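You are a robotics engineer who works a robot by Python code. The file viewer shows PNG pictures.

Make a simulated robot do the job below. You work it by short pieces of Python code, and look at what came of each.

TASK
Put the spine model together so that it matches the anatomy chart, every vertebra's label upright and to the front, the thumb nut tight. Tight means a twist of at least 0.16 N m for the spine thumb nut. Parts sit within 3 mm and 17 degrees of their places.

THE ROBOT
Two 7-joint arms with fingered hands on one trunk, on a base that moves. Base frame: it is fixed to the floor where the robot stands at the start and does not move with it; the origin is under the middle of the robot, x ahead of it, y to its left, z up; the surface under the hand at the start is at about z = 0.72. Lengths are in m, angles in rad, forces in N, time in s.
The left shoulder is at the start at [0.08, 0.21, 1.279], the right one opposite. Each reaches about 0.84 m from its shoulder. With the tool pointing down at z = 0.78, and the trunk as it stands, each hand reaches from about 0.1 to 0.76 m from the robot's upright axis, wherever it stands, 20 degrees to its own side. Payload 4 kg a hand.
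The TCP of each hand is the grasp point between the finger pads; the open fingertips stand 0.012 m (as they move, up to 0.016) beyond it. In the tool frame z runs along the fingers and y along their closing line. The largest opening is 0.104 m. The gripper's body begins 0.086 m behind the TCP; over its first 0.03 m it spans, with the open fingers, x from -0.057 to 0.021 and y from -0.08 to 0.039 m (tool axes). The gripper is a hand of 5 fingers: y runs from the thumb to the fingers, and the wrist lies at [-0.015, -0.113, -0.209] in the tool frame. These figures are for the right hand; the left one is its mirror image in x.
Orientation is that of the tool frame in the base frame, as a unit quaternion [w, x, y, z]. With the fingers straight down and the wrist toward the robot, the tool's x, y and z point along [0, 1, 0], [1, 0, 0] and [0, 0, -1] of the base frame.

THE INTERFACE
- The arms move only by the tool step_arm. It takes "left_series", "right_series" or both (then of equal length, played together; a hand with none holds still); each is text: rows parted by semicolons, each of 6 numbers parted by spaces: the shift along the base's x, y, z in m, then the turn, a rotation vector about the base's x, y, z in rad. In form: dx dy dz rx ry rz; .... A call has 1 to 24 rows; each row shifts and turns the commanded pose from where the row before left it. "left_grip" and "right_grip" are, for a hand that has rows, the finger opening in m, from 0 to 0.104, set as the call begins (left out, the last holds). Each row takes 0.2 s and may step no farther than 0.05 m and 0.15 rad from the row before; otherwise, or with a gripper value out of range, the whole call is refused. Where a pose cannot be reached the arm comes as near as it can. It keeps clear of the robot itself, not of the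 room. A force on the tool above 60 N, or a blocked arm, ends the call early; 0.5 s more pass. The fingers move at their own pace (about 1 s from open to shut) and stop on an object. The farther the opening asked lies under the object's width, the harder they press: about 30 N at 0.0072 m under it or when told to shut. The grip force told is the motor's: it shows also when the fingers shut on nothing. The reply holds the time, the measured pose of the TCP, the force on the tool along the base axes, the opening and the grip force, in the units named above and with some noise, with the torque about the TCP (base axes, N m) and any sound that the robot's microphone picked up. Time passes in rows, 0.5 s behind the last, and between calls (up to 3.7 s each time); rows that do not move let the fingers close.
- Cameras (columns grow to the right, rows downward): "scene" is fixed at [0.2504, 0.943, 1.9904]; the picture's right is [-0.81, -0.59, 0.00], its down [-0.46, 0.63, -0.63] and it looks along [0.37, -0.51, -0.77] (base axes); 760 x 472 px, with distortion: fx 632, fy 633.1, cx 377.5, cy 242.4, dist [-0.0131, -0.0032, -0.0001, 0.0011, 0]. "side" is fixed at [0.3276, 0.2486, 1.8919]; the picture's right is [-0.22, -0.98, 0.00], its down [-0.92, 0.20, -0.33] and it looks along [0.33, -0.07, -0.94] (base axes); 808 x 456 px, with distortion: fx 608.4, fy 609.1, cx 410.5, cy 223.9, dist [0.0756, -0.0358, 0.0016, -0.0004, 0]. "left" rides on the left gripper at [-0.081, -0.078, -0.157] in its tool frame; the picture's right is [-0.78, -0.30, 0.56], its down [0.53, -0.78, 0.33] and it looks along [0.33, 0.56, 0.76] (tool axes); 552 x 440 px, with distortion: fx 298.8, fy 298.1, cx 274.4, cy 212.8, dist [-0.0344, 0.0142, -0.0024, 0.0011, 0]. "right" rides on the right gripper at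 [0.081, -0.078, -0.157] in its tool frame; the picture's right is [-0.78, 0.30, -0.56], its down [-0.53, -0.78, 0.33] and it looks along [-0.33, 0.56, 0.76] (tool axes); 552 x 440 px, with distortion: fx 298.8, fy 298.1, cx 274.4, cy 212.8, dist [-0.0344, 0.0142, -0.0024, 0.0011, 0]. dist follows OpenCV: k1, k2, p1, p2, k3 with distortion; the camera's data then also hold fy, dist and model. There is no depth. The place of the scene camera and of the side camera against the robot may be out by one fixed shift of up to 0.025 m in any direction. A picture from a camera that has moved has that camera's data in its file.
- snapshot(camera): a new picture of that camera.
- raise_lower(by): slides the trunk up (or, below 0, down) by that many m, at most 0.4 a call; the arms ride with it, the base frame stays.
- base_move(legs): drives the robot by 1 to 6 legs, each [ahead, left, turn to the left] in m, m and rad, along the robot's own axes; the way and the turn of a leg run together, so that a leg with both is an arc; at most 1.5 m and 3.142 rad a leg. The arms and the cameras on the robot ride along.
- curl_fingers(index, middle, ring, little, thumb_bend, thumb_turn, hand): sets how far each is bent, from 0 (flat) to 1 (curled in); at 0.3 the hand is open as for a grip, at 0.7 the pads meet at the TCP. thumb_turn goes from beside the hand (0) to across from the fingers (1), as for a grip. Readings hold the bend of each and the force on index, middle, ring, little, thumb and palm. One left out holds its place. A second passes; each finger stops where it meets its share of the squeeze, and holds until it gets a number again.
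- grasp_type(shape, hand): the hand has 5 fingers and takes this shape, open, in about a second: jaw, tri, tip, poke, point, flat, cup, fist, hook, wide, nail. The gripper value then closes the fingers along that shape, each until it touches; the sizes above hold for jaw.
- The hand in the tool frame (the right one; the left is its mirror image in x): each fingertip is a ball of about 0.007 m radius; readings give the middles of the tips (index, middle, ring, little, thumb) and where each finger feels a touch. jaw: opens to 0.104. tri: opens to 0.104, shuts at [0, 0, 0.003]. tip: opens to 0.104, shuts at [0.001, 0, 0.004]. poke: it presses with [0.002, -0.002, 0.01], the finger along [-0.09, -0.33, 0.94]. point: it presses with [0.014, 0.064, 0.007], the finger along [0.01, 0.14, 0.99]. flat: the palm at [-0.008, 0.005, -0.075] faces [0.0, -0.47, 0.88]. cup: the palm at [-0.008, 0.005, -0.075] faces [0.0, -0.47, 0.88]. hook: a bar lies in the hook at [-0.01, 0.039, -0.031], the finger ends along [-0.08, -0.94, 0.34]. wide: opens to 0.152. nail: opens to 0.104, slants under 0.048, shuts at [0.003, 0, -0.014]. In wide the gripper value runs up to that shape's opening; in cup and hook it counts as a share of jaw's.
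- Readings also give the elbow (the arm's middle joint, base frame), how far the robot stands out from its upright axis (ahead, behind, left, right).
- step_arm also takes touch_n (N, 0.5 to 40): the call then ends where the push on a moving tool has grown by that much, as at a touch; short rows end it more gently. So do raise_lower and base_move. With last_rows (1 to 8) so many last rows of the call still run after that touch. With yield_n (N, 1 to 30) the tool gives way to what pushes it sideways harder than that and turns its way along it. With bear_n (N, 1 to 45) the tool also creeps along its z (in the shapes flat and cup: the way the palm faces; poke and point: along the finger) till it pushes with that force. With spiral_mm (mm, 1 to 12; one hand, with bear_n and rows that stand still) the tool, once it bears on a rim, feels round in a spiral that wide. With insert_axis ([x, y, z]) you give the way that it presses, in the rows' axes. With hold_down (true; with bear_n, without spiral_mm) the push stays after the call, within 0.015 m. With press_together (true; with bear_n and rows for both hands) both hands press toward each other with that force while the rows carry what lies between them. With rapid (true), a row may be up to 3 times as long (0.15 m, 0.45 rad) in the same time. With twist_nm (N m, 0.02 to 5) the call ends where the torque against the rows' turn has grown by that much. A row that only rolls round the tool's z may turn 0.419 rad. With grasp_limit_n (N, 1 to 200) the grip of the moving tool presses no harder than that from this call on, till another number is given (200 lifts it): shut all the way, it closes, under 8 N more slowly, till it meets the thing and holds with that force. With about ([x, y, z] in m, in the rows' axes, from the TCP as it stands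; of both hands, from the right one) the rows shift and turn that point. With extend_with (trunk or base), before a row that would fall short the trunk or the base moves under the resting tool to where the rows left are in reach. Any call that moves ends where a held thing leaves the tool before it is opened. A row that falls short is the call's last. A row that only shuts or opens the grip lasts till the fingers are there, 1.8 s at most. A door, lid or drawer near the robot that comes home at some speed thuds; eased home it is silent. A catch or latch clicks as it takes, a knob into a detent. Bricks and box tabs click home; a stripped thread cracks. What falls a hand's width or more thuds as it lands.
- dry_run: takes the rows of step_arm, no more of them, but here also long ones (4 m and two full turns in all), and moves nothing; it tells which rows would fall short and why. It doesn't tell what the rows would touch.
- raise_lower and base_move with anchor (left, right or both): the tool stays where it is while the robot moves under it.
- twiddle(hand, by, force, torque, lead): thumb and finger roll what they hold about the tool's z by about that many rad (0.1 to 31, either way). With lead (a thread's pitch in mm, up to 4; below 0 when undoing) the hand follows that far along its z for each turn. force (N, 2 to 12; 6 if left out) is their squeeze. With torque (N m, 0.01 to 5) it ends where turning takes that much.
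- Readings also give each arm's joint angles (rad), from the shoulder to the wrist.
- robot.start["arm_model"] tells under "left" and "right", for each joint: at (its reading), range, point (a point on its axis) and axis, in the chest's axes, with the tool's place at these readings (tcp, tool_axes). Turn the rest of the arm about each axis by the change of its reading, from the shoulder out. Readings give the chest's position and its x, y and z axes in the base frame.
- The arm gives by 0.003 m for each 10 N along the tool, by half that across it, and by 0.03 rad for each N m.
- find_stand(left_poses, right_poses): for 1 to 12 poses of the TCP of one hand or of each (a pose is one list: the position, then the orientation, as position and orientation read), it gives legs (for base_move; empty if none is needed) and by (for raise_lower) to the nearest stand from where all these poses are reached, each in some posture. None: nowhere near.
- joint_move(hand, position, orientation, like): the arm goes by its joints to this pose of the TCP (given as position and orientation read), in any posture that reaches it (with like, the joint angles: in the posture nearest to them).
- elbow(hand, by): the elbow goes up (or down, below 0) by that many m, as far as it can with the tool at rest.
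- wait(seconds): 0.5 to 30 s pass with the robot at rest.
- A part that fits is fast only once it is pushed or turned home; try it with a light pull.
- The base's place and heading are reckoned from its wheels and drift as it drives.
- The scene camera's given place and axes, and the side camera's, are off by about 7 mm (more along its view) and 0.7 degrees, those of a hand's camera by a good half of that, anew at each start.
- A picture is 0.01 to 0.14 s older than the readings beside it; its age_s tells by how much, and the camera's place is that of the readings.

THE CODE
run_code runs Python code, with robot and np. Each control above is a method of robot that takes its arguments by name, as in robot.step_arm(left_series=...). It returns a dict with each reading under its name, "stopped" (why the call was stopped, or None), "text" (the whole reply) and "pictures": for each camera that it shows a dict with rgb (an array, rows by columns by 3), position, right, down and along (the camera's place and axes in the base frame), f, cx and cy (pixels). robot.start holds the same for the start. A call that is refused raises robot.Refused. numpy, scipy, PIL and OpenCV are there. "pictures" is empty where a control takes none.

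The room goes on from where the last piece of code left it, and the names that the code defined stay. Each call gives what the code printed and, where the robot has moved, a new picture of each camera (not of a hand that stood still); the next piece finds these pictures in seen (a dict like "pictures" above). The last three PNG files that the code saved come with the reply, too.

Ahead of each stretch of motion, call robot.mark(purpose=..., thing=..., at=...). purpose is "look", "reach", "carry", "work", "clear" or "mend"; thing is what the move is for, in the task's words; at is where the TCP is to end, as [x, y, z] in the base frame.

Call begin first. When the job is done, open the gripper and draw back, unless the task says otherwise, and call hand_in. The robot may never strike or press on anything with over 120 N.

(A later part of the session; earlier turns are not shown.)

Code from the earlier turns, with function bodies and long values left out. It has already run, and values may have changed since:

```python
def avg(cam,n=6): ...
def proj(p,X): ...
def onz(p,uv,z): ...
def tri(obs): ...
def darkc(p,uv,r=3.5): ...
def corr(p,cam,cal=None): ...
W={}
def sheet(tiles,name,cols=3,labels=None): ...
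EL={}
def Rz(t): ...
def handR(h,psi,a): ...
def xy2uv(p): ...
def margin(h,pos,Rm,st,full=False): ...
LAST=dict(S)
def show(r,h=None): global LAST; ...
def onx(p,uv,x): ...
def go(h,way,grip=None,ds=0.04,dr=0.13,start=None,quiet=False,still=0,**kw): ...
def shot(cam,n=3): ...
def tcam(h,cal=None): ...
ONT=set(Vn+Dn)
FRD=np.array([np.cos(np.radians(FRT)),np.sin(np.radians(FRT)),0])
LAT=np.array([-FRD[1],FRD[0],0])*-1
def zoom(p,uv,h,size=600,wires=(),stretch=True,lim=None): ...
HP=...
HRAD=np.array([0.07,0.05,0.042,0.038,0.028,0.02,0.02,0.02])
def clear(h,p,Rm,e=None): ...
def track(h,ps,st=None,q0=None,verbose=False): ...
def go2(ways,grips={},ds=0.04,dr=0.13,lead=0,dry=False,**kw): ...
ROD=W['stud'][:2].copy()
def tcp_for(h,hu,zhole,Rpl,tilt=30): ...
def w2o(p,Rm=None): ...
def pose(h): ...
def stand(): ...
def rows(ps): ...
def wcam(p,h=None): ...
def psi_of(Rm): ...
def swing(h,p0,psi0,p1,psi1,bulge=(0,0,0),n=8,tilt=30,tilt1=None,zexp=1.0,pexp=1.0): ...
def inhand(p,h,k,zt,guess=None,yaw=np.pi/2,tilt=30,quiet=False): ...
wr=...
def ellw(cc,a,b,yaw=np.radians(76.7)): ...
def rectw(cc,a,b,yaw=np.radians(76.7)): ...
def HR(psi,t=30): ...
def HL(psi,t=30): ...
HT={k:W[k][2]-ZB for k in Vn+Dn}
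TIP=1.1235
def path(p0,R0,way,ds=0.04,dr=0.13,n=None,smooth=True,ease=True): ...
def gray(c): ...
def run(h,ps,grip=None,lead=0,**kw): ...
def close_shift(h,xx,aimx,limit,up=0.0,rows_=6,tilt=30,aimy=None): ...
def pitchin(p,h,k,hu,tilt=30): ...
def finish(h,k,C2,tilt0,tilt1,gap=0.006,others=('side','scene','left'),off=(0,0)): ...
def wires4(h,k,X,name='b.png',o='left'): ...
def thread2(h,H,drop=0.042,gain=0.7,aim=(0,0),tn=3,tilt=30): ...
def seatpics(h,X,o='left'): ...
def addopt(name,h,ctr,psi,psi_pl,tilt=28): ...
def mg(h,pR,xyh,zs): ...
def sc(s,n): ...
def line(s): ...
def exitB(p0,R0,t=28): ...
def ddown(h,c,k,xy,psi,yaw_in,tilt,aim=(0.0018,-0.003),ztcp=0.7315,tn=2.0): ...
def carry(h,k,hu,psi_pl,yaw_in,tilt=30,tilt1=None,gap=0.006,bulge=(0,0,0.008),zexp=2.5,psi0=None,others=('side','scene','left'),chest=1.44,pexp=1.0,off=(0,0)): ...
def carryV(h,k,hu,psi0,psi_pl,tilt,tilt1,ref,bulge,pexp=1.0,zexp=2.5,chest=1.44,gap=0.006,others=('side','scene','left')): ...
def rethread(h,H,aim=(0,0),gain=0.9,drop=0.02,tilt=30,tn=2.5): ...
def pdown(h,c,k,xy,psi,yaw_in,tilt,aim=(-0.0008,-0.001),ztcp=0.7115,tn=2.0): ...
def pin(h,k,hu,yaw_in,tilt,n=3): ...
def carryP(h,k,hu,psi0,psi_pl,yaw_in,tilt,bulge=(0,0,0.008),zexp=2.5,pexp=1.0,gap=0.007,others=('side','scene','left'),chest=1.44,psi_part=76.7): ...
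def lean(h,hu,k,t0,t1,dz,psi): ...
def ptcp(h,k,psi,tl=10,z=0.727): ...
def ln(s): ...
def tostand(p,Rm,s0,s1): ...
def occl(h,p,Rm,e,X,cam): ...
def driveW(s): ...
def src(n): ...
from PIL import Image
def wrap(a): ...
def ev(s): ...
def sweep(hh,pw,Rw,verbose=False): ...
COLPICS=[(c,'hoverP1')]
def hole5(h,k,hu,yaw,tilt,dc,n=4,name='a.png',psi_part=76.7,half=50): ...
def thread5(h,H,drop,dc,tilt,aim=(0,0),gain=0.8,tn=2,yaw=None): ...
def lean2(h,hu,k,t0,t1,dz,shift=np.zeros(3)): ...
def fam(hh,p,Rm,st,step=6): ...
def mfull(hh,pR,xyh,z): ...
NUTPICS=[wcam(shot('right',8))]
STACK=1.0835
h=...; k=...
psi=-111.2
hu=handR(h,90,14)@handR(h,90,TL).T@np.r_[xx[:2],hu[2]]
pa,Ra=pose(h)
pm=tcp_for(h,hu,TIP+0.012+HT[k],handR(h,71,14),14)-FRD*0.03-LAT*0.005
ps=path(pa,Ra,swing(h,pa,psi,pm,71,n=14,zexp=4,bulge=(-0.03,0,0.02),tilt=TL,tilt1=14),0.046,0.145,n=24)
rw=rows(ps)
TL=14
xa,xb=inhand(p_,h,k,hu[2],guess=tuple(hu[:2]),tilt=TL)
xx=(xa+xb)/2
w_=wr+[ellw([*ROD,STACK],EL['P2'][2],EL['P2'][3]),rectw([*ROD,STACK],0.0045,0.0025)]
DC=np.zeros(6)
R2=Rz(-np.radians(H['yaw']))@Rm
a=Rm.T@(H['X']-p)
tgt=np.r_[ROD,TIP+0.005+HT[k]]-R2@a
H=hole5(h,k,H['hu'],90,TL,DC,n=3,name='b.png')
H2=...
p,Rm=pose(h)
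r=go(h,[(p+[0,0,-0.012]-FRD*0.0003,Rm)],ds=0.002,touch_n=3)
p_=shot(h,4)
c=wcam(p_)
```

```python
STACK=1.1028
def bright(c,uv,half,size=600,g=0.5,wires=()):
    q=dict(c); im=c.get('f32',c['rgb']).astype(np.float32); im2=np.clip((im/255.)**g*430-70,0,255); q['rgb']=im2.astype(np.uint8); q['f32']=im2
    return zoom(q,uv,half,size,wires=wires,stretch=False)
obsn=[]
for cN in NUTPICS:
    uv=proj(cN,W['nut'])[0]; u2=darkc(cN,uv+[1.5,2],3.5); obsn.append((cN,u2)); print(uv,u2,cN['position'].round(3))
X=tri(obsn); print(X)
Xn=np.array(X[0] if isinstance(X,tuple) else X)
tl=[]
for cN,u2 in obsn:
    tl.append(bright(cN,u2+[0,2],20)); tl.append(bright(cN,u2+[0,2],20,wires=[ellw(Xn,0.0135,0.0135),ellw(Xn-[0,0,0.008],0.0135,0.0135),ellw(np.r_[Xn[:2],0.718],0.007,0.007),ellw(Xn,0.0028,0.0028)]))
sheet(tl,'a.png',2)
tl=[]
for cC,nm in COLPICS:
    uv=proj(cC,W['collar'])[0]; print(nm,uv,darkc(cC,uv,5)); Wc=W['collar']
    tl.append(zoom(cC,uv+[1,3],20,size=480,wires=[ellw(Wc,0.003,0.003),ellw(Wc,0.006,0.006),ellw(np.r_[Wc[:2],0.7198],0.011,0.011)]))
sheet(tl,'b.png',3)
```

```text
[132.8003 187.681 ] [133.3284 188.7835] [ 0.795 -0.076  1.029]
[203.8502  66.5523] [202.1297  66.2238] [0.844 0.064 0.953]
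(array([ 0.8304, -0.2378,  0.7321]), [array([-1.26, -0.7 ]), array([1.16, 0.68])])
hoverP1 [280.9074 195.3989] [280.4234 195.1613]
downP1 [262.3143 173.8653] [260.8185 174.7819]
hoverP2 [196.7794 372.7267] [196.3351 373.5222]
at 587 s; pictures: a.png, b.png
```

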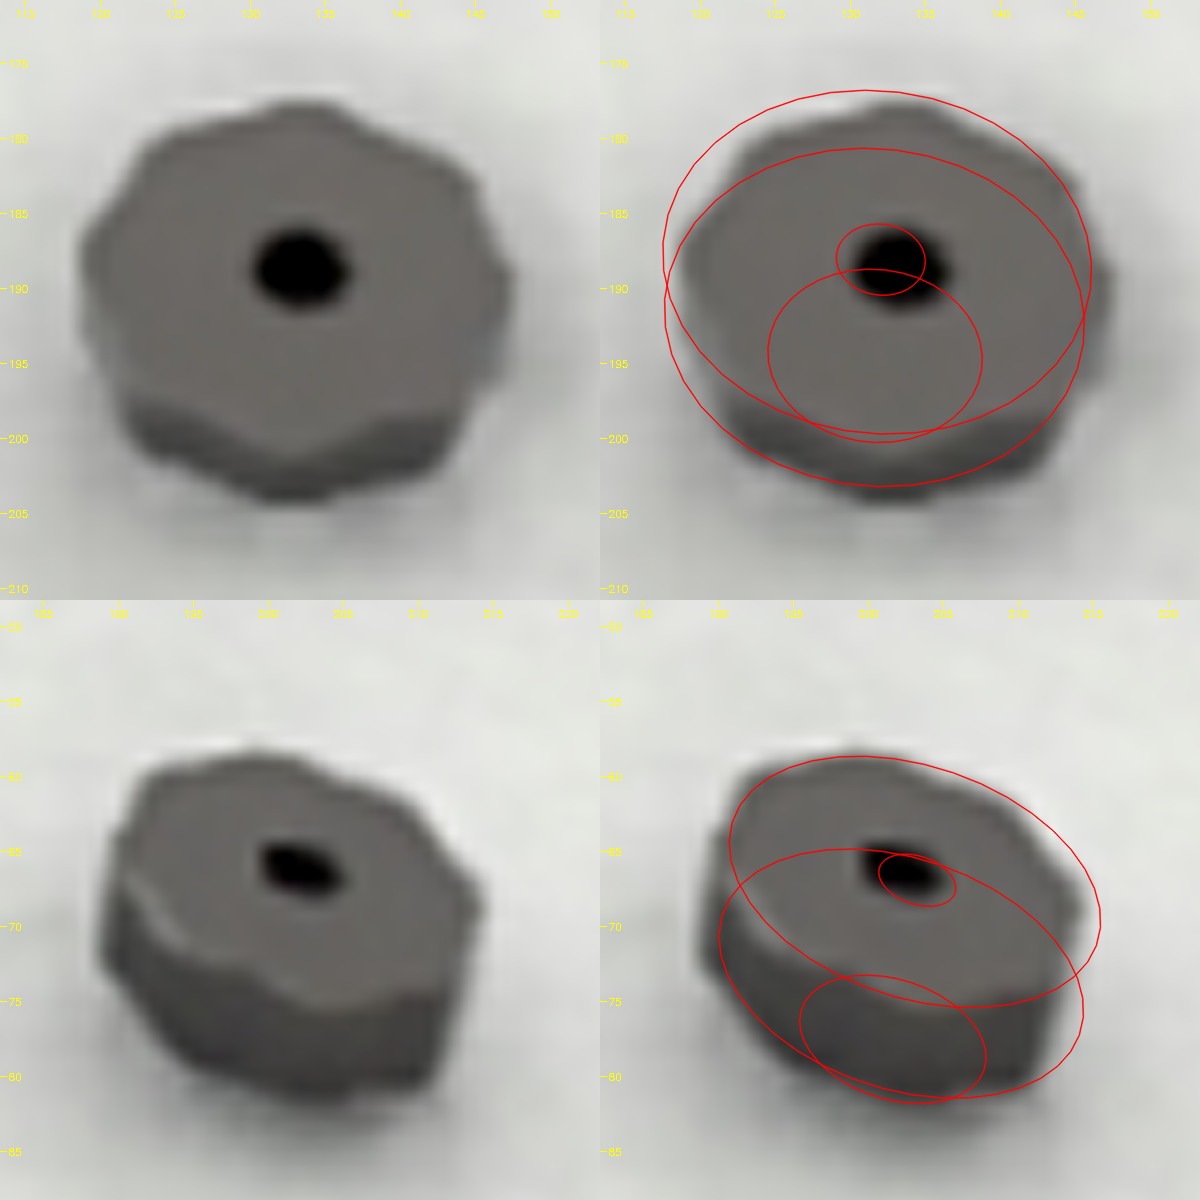

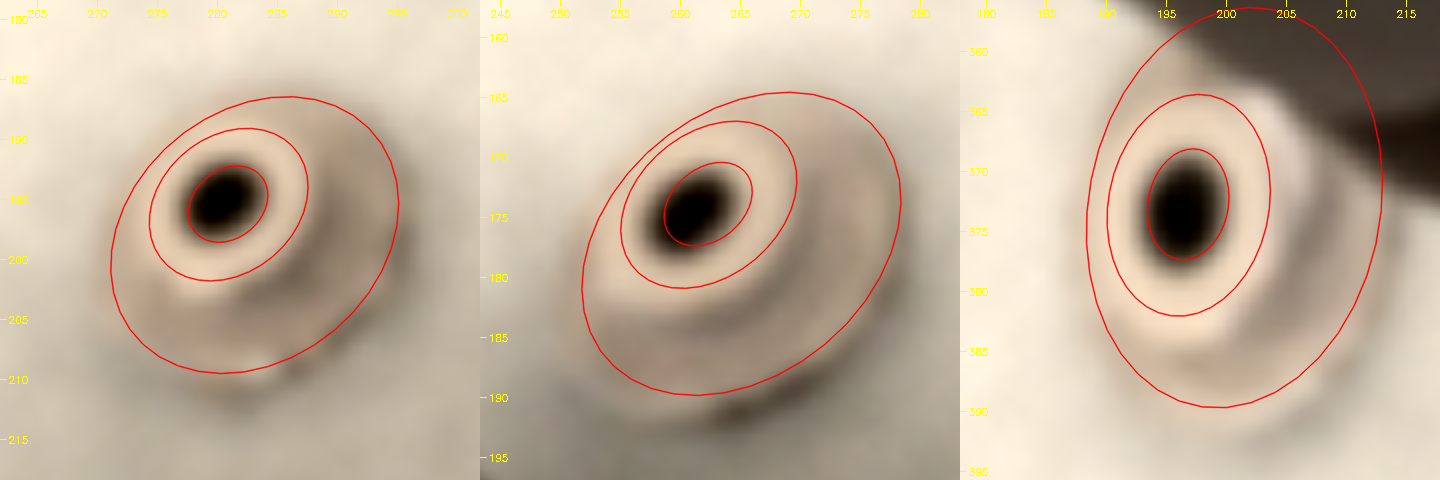

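```python
cl=wcam(shot('left',3)); ps_=corr(avg('side',3),'side')
print('white corner',tri([(COLPICS[0][0],np.array([186.,122])),(COLPICS[1][0],np.array([155.,92])),(cl,np.array([329.,283])),(ps_,np.array([150.,84]))]))
cN=NUTPICS[0]; ctr=onz(cN,obsn[0][1],0.732)[0]
L=np.array([onz(cN,np.array(u),0.732)[0]-ctr for u in [(133.3,177.6),(144.5,182.8),(147.3,190),(143,199),(132.7,201),(122,198),(118.7,188),(123.5,180.6)]])
ang=np.degrees(np.arctan2(L[:,1],L[:,0])); print(ctr,ang.round(0),np.linalg.norm(L,axis=1).round(4)); lob=np.degrees(np.angle(np.exp(8j*np.radians(ang)).mean())/8); print('lobes at',lob,'flats at',lob+22.5+np.arange(-3,1)*45)
st=stand()
for ps1 in lob+22.5+np.arange(-3,1)*45: print(ps1,[round(float(margin('right',np.r_[ctr[:2],0.733],HR(ps1,0),(*st[:3],z))),2) for z in (1.15,1.18,1.21)])
for ps1 in (-45,-35,-25): print(ps1,[round(float(margin('left',np.r_[W['collar'][:2],0.713],HL(ps1,0),(*st[:3],z))),2) for z in (1.15,1.18,1.21)])
for ps1 in range(0,151,15): print('nut on rod',ps1,round(float(margin('right',np.r_[ROD,1.135],HR(ps1,0),(*st[:3],1.44))),2),round(float(margin('right',np.r_[ROD,1.12],HR(ps1,0),(*st[:3],1.40))),2),end=' | ')
print()
for ps1 in range(-195,-59,15): print('collar on rod',ps1,round(float(margin('left',np.r_[ROD,1.125],HL(ps1,0),(*st[:3],1.44))),2),end=' | ')
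```

```text
white corner (array([1.1327, 0.6277, 0.7823]), [array([-0.69,  0.46]), array([ 0.13, -0.73]), array([-0.8 , -0.99]), array([0.05, 1.05])])
[ 0.8291 -0.2374  0.732 ] [ -75. -130. -169.  143.  102.   61.   14.  -30.] [0.0134 0.0134 0.0135 0.0147 0.0142 0.0153 0.0136 0.013 ]
lobes at 12.175978590218309 flats at [-100.324  -55.324  -10.324   34.676]
-100.3240214097817 [-0.08, -1.0, -1.0]
-55.32402140978169 [0.48, 0.37, 0.24]
-10.324021409781693 [0.25, 0.11, -0.12]
34.67597859021831 [-1.0, -1.0, -1.0]
-45 [0.45, 0.33, 0.18]
-35 [0.57, 0.47, 0.34]
-25 [0.67, 0.57, 0.45]
nut on rod 0 0.5 0.53 | nut on rod 15 0.67 0.64 | nut on rod 30 0.64 0.62 | nut on rod 45 0.66 0.64 | nut on rod 60 0.72 0.69 | nut on rod 75 0.8 0.78 | nut on rod 90 0.91 0.89 | nut on rod 105 0.92 0.88 | nut on rod 120 0.83 0.79 | nut on rod 135 0.74 0.7 | nut on rod 150 0.61 0.58 | 
collar on rod -195 0.47 | collar on rod -180 0.58 | collar on rod -165 0.67 | collar on rod -150 0.64 | collar on rod -135 0.56 | collar on rod -120 0.47 | collar on rod -105 0.38 | collar on rod -90 0.29 | collar on rod -75 0.2 | collar on rod -60 0.12 |
at 587 s; pictures: none, as the robot has not moved
```

```python
pl=shot('left',4); t=dict(pl); tc=tcam('left'); t.update({a:tc[a] for a in('position','right','down','along')})
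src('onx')
sheet([zoom(pl,(215,215),75,size=900)],'a.png',1)
for uv in [(262,238),(256,218),(246,203),(233,188),(224,174),(212,167),(195,167),(180,165),(165,165),(150,172)]:
    print(uv,[np.round(np.ravel(onx(t,np.array(uv,float),xx_))[1:3],3) for xx_ in (-0.004,0.003)])
print(LAST['left_fingertips'],LAST['left_width'])
cw=np.array([1.1327,0.6277,0.7823]); print('u of white edge',xy2uv(cw),'collar',xy2uv(W['collar']))
# second point of the white table's near top edge, from the side camera, at the same height
for uv in [(150,84),(205,84),(560,84),(800,84)]: print(xy2uv(onz(ps_,np.array(uv,float),0.7823)[0]))
sheet([zoom(ps_,(185,100),50,size=700)],'b.png',1)
```

```text
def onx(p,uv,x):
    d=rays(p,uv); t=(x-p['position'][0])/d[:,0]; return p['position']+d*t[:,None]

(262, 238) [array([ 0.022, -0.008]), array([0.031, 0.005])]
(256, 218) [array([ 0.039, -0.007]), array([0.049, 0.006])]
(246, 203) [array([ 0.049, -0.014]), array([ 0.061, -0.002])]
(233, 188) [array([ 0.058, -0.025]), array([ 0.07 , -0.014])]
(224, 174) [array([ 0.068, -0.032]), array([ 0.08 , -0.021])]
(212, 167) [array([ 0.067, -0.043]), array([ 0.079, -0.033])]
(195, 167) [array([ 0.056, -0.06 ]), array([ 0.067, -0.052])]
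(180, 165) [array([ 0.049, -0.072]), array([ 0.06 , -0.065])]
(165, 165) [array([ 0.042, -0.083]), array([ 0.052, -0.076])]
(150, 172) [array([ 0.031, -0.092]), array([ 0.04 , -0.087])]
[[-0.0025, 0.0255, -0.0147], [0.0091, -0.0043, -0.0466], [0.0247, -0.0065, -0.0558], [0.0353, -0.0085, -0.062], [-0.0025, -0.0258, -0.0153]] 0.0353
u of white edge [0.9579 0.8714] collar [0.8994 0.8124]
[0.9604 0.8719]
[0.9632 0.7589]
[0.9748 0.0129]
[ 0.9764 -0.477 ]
at 587 s; pictures: a.png, b.png
```

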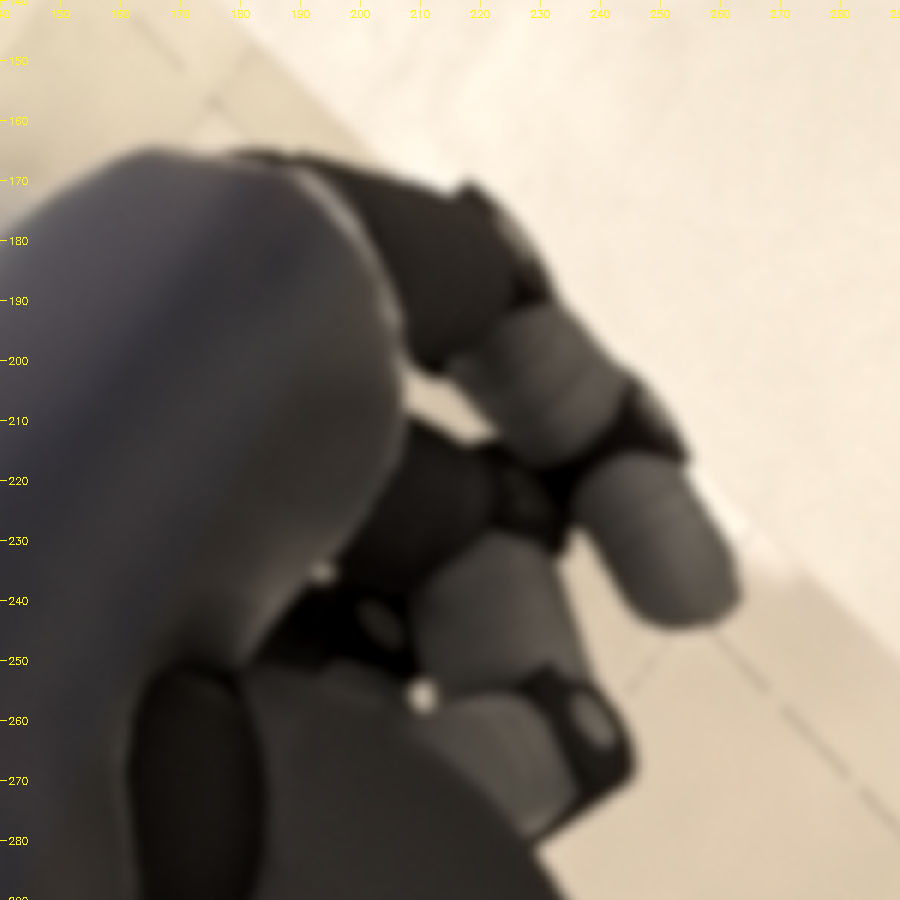

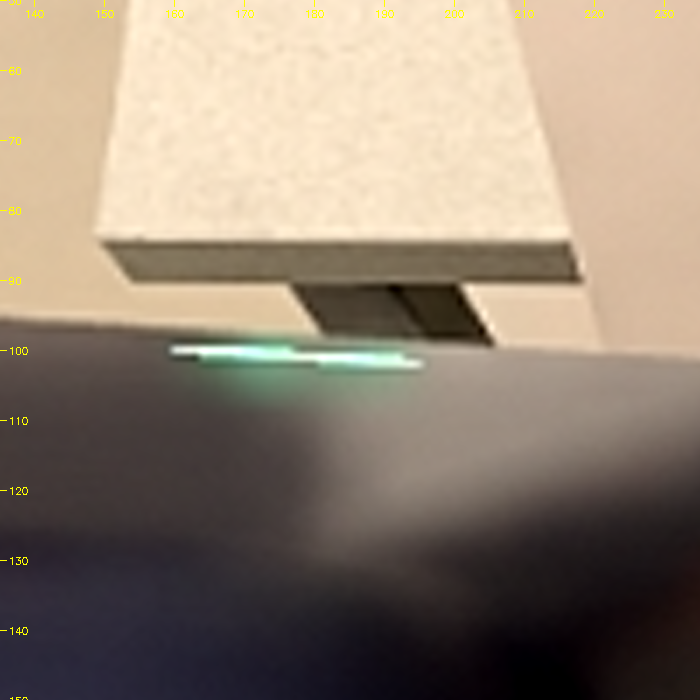

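```python
names='pose stand o2w w2o handR HR HL psi_of go go2 run path swing rows txt track dry margin clear aimpose tcp_for down_touch pdown nudge close show shot wcam corr avg proj tri zoom sheet ellw rectw wr refine inhand_cam darkc onz hole_world moved bright hole5 thread5'.split()
names='pose stand o2w w2o handR HR HL psi_of go go2 run path swing rows txt track dry margin clear aimpose tcp_for'.split()
S0={c:avg(c,3) for c in('scene','side','right','left')}
Image.fromarray(S0['scene']['rgb']).resize((1520,944),Image.BICUBIC).save('a.png')
Image.fromarray(S0['side']['rgb']).resize((1616,912),Image.BICUBIC).save('b.png')
sheet([S0['left']['rgb'],S0['right']['rgb']],'c.png',2)
for h in('left','right'): p,Rm=pose(h); print(h,p.round(4),psi_of(Rm),LAST[h+'_joint angles'],LAST[h+'_width'],LAST[h+'_fingertips'])
print(stand()); print(HP['right'].round(3),HRAD)
```

```text
left [1.0278 0.618  1.0806] -35.27732416206505 [1.293, 1.318, -1.759, 1.166, 1.709, -0.71, -0.497] 0.0353 [[-0.0025, 0.0255, -0.0147], [0.0091, -0.0043, -0.0466], [0.0247, -0.0065, -0.0558], [0.0353, -0.0085, -0.062], [-0.0025, -0.0258, -0.0153]]
right [0.6803 0.4179 1.0988] 77.18230411175608 [-1.543, 0.993, 1.482, 1.525, -0.337, -1.857, -1.457] 0.0259 [[0.0, 0.0177, 0.004], [-0.0079, -0.0025, -0.0561], [-0.0241, -0.004, -0.0653], [-0.0368, -0.0065, -0.0704], [0.0, -0.0207, 0.0027]]
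(np.float64(0.3576185313618656), np.float64(0.38592145622207275), np.float64(-0.36722752802309927), 1.4399)
[[-0.015 -0.114 -0.209]
 [-0.015 -0.07  -0.155]
 [-0.018 -0.03  -0.105]
 [-0.018  0.01  -0.07 ]
 [ 0.081 -0.082 -0.163]
 [ 0.04  -0.085 -0.17 ]
 [ 0.     0.04  -0.02 ]
 [ 0.    -0.04  -0.02 ]] [0.07  0.05  0.042 0.038 0.028 0.02  0.02  0.02 ]
at 587 s; pictures: a.png, b.png, c.png
```

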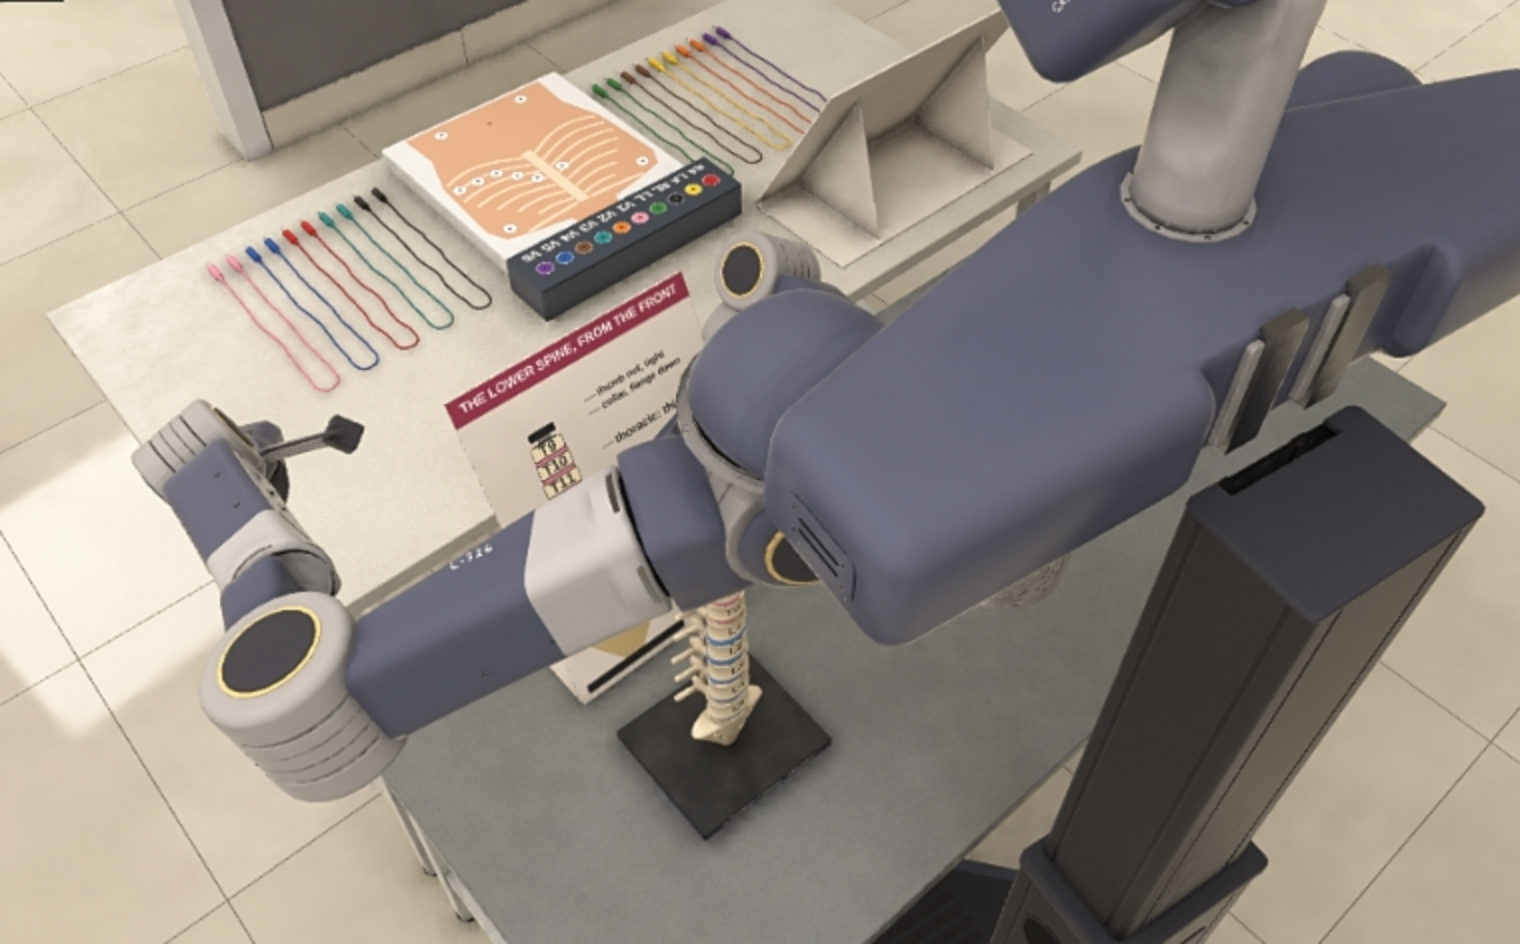

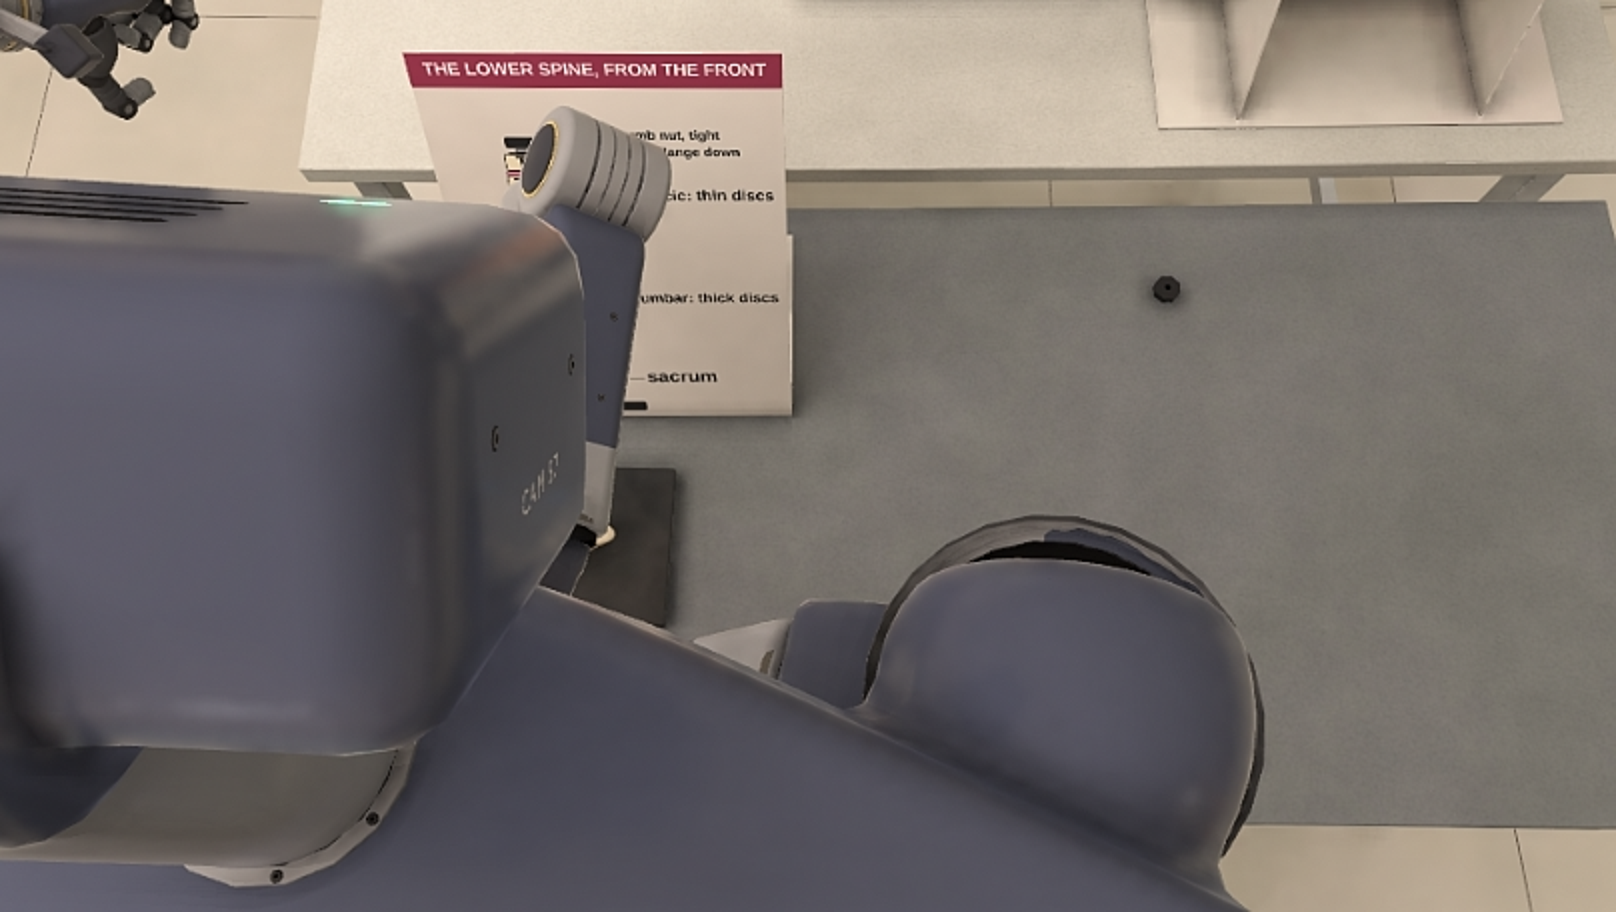

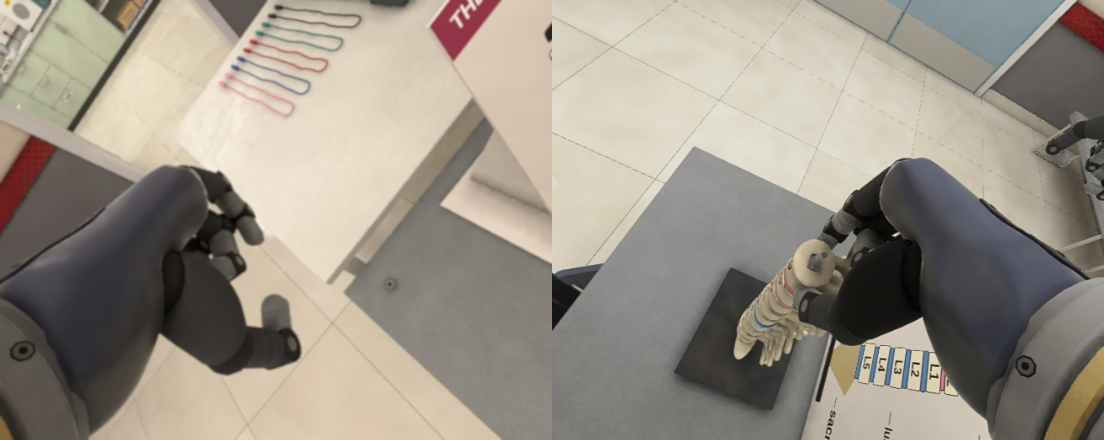

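```python
st=stand(); NUT=np.array([0.8295,-0.2377,0.732]); COL=np.array([1.0622,0.5837,0.724])
for ch in(1.15,1.17,1.2):
    s_=(*st[:3],ch)
    print(ch,'nut',[(ps_,round(float(margin('right',np.r_[NUT[:2],0.7335],HR(ps_,0),s_)),2)) for ps_ in(-100.3,-55.3,-10.3,34.7)],'collar',[(ps_,round(float(margin('left',np.r_[COL[:2],0.712],HL(ps_,0),s_)),2)) for ps_ in(-25,-35,-40,-45,-50,-55)])
p,Rm=pose('right')
for psi1 in(-55.3,-10.3):
  for bul in[(0,0,0),(-0.04,0,0.02),(-0.06,-0.03,0.04)]:
    hov=np.r_[NUT[:2]+[-0.005,0.005],0.79+0.29]
    p1=p+[0,0,0.04]
    way=[(p1,Rm)]+swing('right',p1,77.2,hov,psi1,bulge=bul,tilt=14,tilt1=0,zexp=0.5)
    ps=path(p,Rm,way,0.045,0.14); print(psi1,bul,len(ps),track('right',ps[1:]))
```

```text
1.15 nut [(-100.3, -0.09), (-55.3, 0.47), (-10.3, 0.25), (34.7, -1.0)] collar [(-25, 0.66), (-35, 0.57), (-40, 0.51), (-45, 0.45), (-50, 0.37), (-55, 0.29)]
1.17 nut [(-100.3, -1.0), (-55.3, 0.41), (-10.3, 0.16), (34.7, -1.0)] collar [(-25, 0.6), (-35, 0.5), (-40, 0.44), (-45, 0.37), (-50, 0.29), (-55, 0.2)]
1.2 nut [(-100.3, -1.0), (-55.3, 0.29), (-10.3, -0.03), (34.7, -1.0)] collar [(-25, 0.49), (-35, 0.38), (-40, 0.31), (-45, 0.23), (-50, 0.14), (-55, 0.01)]
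-55.3 (0, 0, 0) 21 ('margin 0.09 jump 0.17', array([-0.17,  1.2 ,  1.48,  0.91, -1.1 , -0.78, -0.21]), 'rod,chart,table', array([0.02 , 0.068, 0.36 ]))
-55.3 (-0.04, 0, 0.02) 21 ('margin 0.09 jump 0.20', array([-0.18,  1.23,  1.55,  0.91, -1.15, -0.75, -0.23]), 'rod,chart,table', array([0.02 , 0.108, 0.36 ]))
-55.3 (-0.06, -0.03, 0.04) 21 ('margin 0.08 jump 0.22', array([-0.17,  1.26,  1.61,  0.91, -1.19, -0.72, -0.25]), 'rod,chart,table', array([0.02 , 0.142, 0.36 ]))
-10.3 (0, 0, 0) 20 ('margin 0.08 jump 0.14', array([ 0.09,  1.22,  1.44,  0.72, -0.64, -1.1 , -1.21]), 'rod,chart,table', array([0.02 , 0.108, 0.36 ]))
-10.3 (-0.04, 0, 0.02) 20 ('margin 0.05 jump 0.17', array([ 0.09,  1.25,  1.51,  0.72, -0.69, -1.08, -1.23]), 'rod,chart,table', array([0.02, 0.15, 0.36]))
-10.3 (-0.06, -0.03, 0.04) 20 ('margin 0.02 jump 0.18', array([ 0.1 ,  1.37,  1.83,  0.72, -0.97, -0.99, -1.33]), 'rod,chart,table', array([0.02 , 0.183, 0.36 ]))
at 587 s; pictures: none, as the robot has not moved
```

```python
p,Rm=pose('right'); p1=p+[0,0,0.042]
hov=np.r_[NUT[:2]+[-0.003,0.004],0.785+0.29]
wayR=[(p1,Rm)]+swing('right',p1,77.2,hov,-55.3,bulge=(-0.04,0,0.025),tilt=14,tilt1=0,zexp=0.5)
wayL=[(np.array([1.052,0.589,0.795+0.29]),HL(-44,0))]
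ps=path(p,Rm,wayR,0.045,0.14)
for a,b in ps[:9]: print(a.round(3),round(psi_of(b)),clear('right',a,b).round(3))
go2({'right':wayR,'left':wayL},ds=0.045,dr=0.14,lead=2,dry=True)
```

```text
[0.68  0.418 1.099] 77 [0.016 0.248 0.378]
[0.68  0.418 1.112] 77 [0.02  0.254 0.392]
[0.683 0.413 1.133] 77 [0.028 0.259 0.412]
[0.694 0.393 1.143] 69 [0.033 0.25  0.423]
[0.708 0.366 1.146] 61 [0.05  0.234 0.426]
[0.723 0.336 1.147] 53 [0.079 0.218 0.427]
[0.738 0.304 1.148] 45 [0.114 0.201 0.428]
[0.753 0.268 1.148] 38 [0.154 0.18  0.428]
[0.768 0.23  1.147] 30 [0.196 0.157 0.427]
right 20 ('margin 0.08 jump 0.21', array([-0.16,  1.22,  1.55,  0.89, -1.15, -0.74, -0.22]), 'rod,chart,table', array([0.02 , 0.11 , 0.355]))
left 20 ('margin 0.61 jump 0.04', array([ 1.13,  1.33, -1.74,  0.97,  1.9 , -0.77, -0.75]), 'rod,chart,table', array([0.295, 0.124, 0.361]))
every row is in reach
left fingertips at the last pose, as now bent (base frame): [[1.065, 0.581, 1.098], [1.051, 0.609, 1.131], [1.06, 0.623, 1.14], [1.067, 0.631, 1.146], [1.028, 0.616, 1.099]]
right fingertips at the last pose, as now bent (base frame): [[0.845, -0.243, 1.072], [0.827, -0.231, 1.133], [0.812, -0.24, 1.141], [0.801, -0.245, 1.146], [0.822, -0.211, 1.074]]
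at 587 s; pictures: scene, side
```

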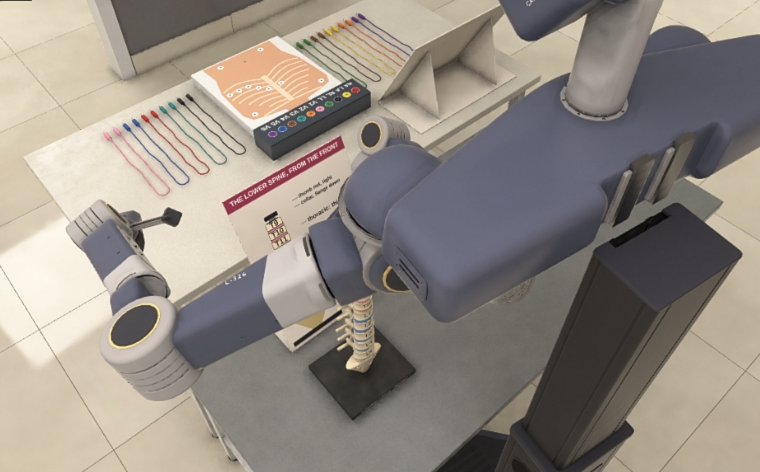

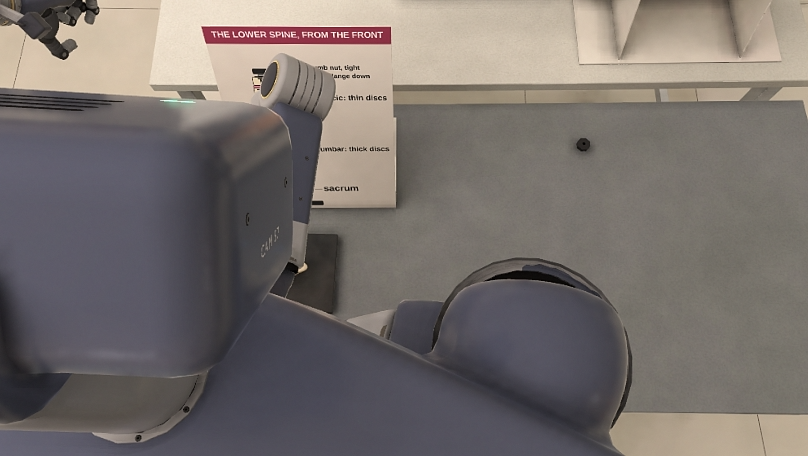

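```python
p,Rm=pose('right'); p1=p+[0,0,0.045]
robot.mark(purpose='clear',thing='T9 vertebra',at=[float(v) for v in w2o(p1)])
r=run('right',path(p,Rm,[(p1,Rm)],0.016,0.14),grip=0.046,lead=2)
TOPPIC=shot('right',6); c=wcam(TOPPIC); uv=proj(c,[*ROD,1.108])[0]
sheet([zoom(c,uv,35),zoom(c,uv+[-10,40],90)],'a.png',2)
p,Rm=pose('right')
hov=np.r_[NUT[:2]+[-0.003,0.004],0.785+0.29]
wayR=swing('right',p,psi_of(Rm),hov,-55.3,bulge=(-0.04,0,0.025),tilt=14,tilt1=0,zexp=0.5)
robot.mark(purpose='reach',thing='thumb nut',at=[float(v) for v in w2o(hov)])
r=go2({'right':wayR,'left':wayL},grips={'right':0.042,'left':0.034},ds=0.045,dr=0.14)
```

```text
t 590.2 stopped: None | base [0.3572, 0.3847, -0.353] chest z 1.4399
  right [0.6797, 0.4201, 1.1432] [-0.123, 0.104, 0.987, 0.011] F [0.8, -0.2, 0.3] T [0.02, 0.04, -0.04] w 0.0453 g 0.1 ff [0.0, 0.1, 0.0, 0.1, 0.0, 0.1] q [-1.529, 1.052, 1.403, 1.585, -0.379, -1.958, -1.414]
t 594.5 stopped: None | base [0.3572, 0.3847, -0.353] chest z 1.4405
  left [1.0489, 0.5984, 1.0852] [-0.002, 0.918, 0.398, -0.001] F [-0.3, -0.5, -0.3] T [0.01, 0.02, -0.01] w 0.0341 g 0.0 ff [0.1, 0.1, 0.0, 0.1, 0.0, 0.0] q [1.161, 1.29, -1.665, 1.005, 1.803, -0.812, -0.73]
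  right [0.8346, -0.2276, 1.0775] [-0.001, 0.952, 0.305, -0.001] F [-0.1, -0.5, -0.6] T [0.0, 0.04, 0.01] w 0.0414 g 0.0 ff [0.1, 0.1, 0.0, 0.1, 0.0, 0.0] q [-0.18, 1.145, 1.393, 0.935, -1.004, -0.819, -0.199]
at 594 s; pictures: scene, right, left, side, a.png
```

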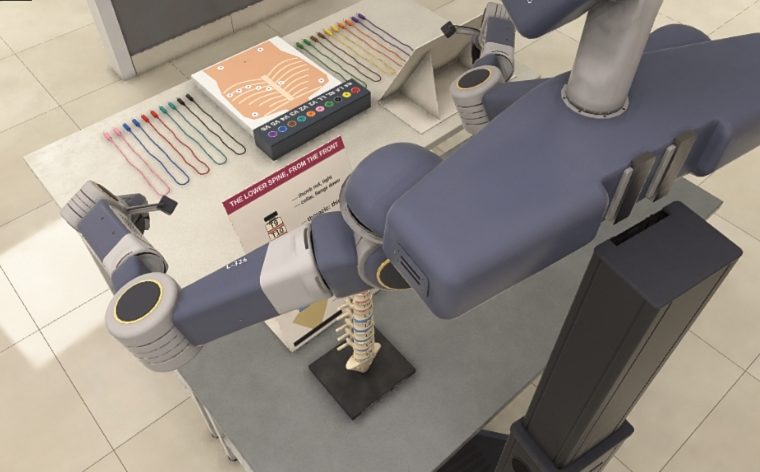

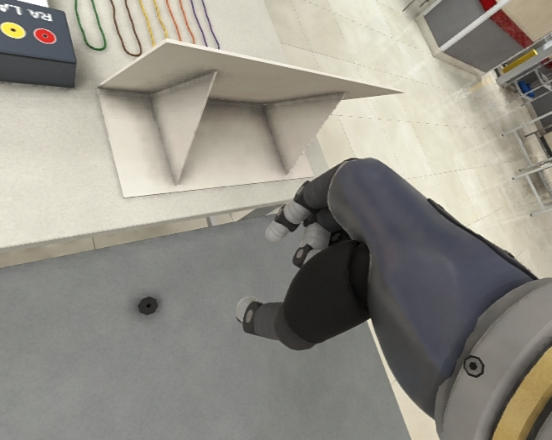

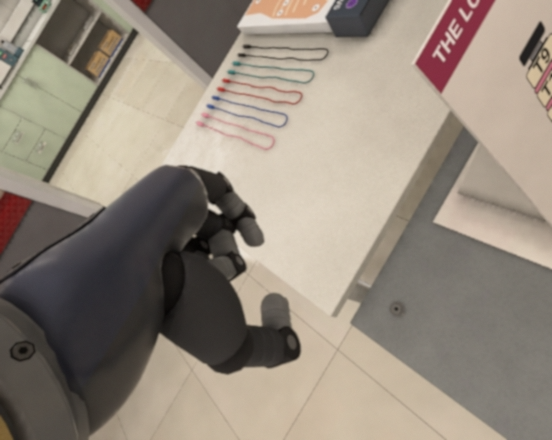

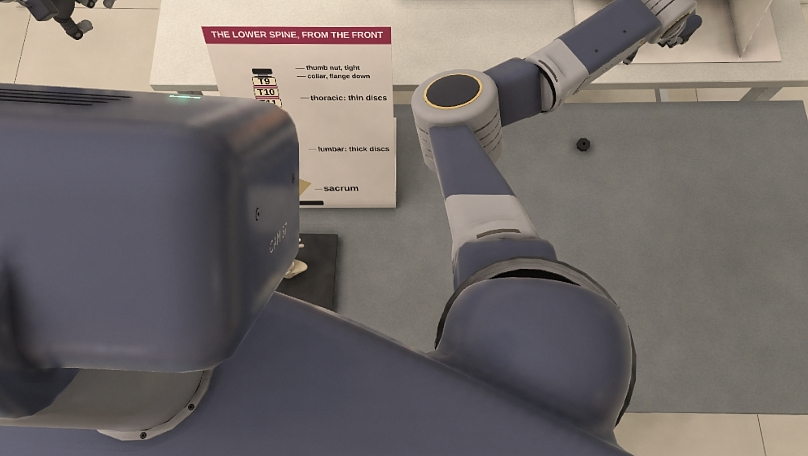

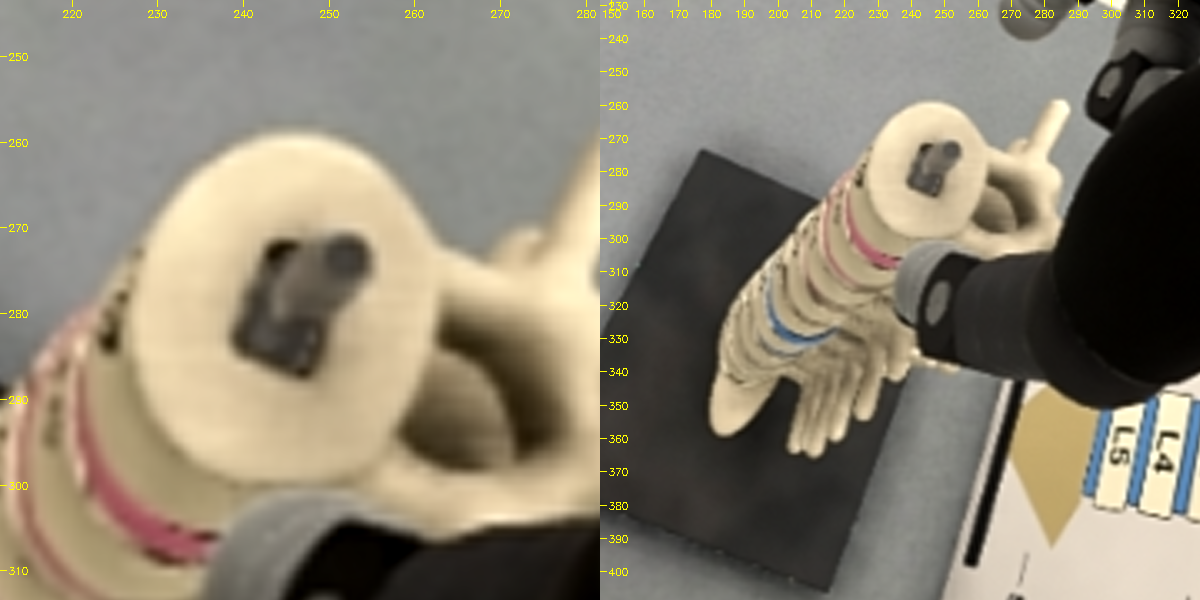

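```python
HI={h:shot(h,5) for h in('left','right')}
pr,_=pose('right')
robot.mark(purpose='reach',thing='thumb nut',at=[float(v) for v in w2o(pr+[0,0,-0.29])])
r=robot.raise_lower(by=-0.29); show(r)
LO={h:shot(h,6) for h in('left','right')}
cr=wcam(LO['right']); cl=wcam(LO['left'])
uvr=proj(cr,NUT)[0]; uvl=proj(cl,COL)[0]; print(uvr,uvl)
sheet([bright(cr,uvr,28),zoom(cl,uvl,28)],'a.png',2)
```

```text
t 598.6 stopped: None | base [0.3571, 0.3847, -0.353] chest z 1.1513
  left [1.0479, 0.5988, 0.7955] [-0.001, 0.917, 0.398, -0.002] F [-0.6, -0.4, -0.1] T [-0.02, -0.03, 0.01] w 0.0341 g 0.2 ff [0.0, 0.1, 0.0, 0.0, 0.0, 0.0] q [1.159, 1.292, -1.665, 1.004, 1.806, -0.812, -0.73]
  right [0.8354, -0.2279, 0.7879] [0.001, 0.952, 0.306, 0.0] F [0.7, -0.5, -0.6] T [0.0, 0.04, 0.02] w 0.0414 g 0.0 ff [0.0, 0.0, 0.0, 0.1, 0.1, 0.0] q [-0.18, 1.147, 1.395, 0.932, -1.009, -0.815, -0.199]
[231.4347 273.8229] [314.071  276.6989]
at 599 s; pictures: scene, right, left, side, a.png
```

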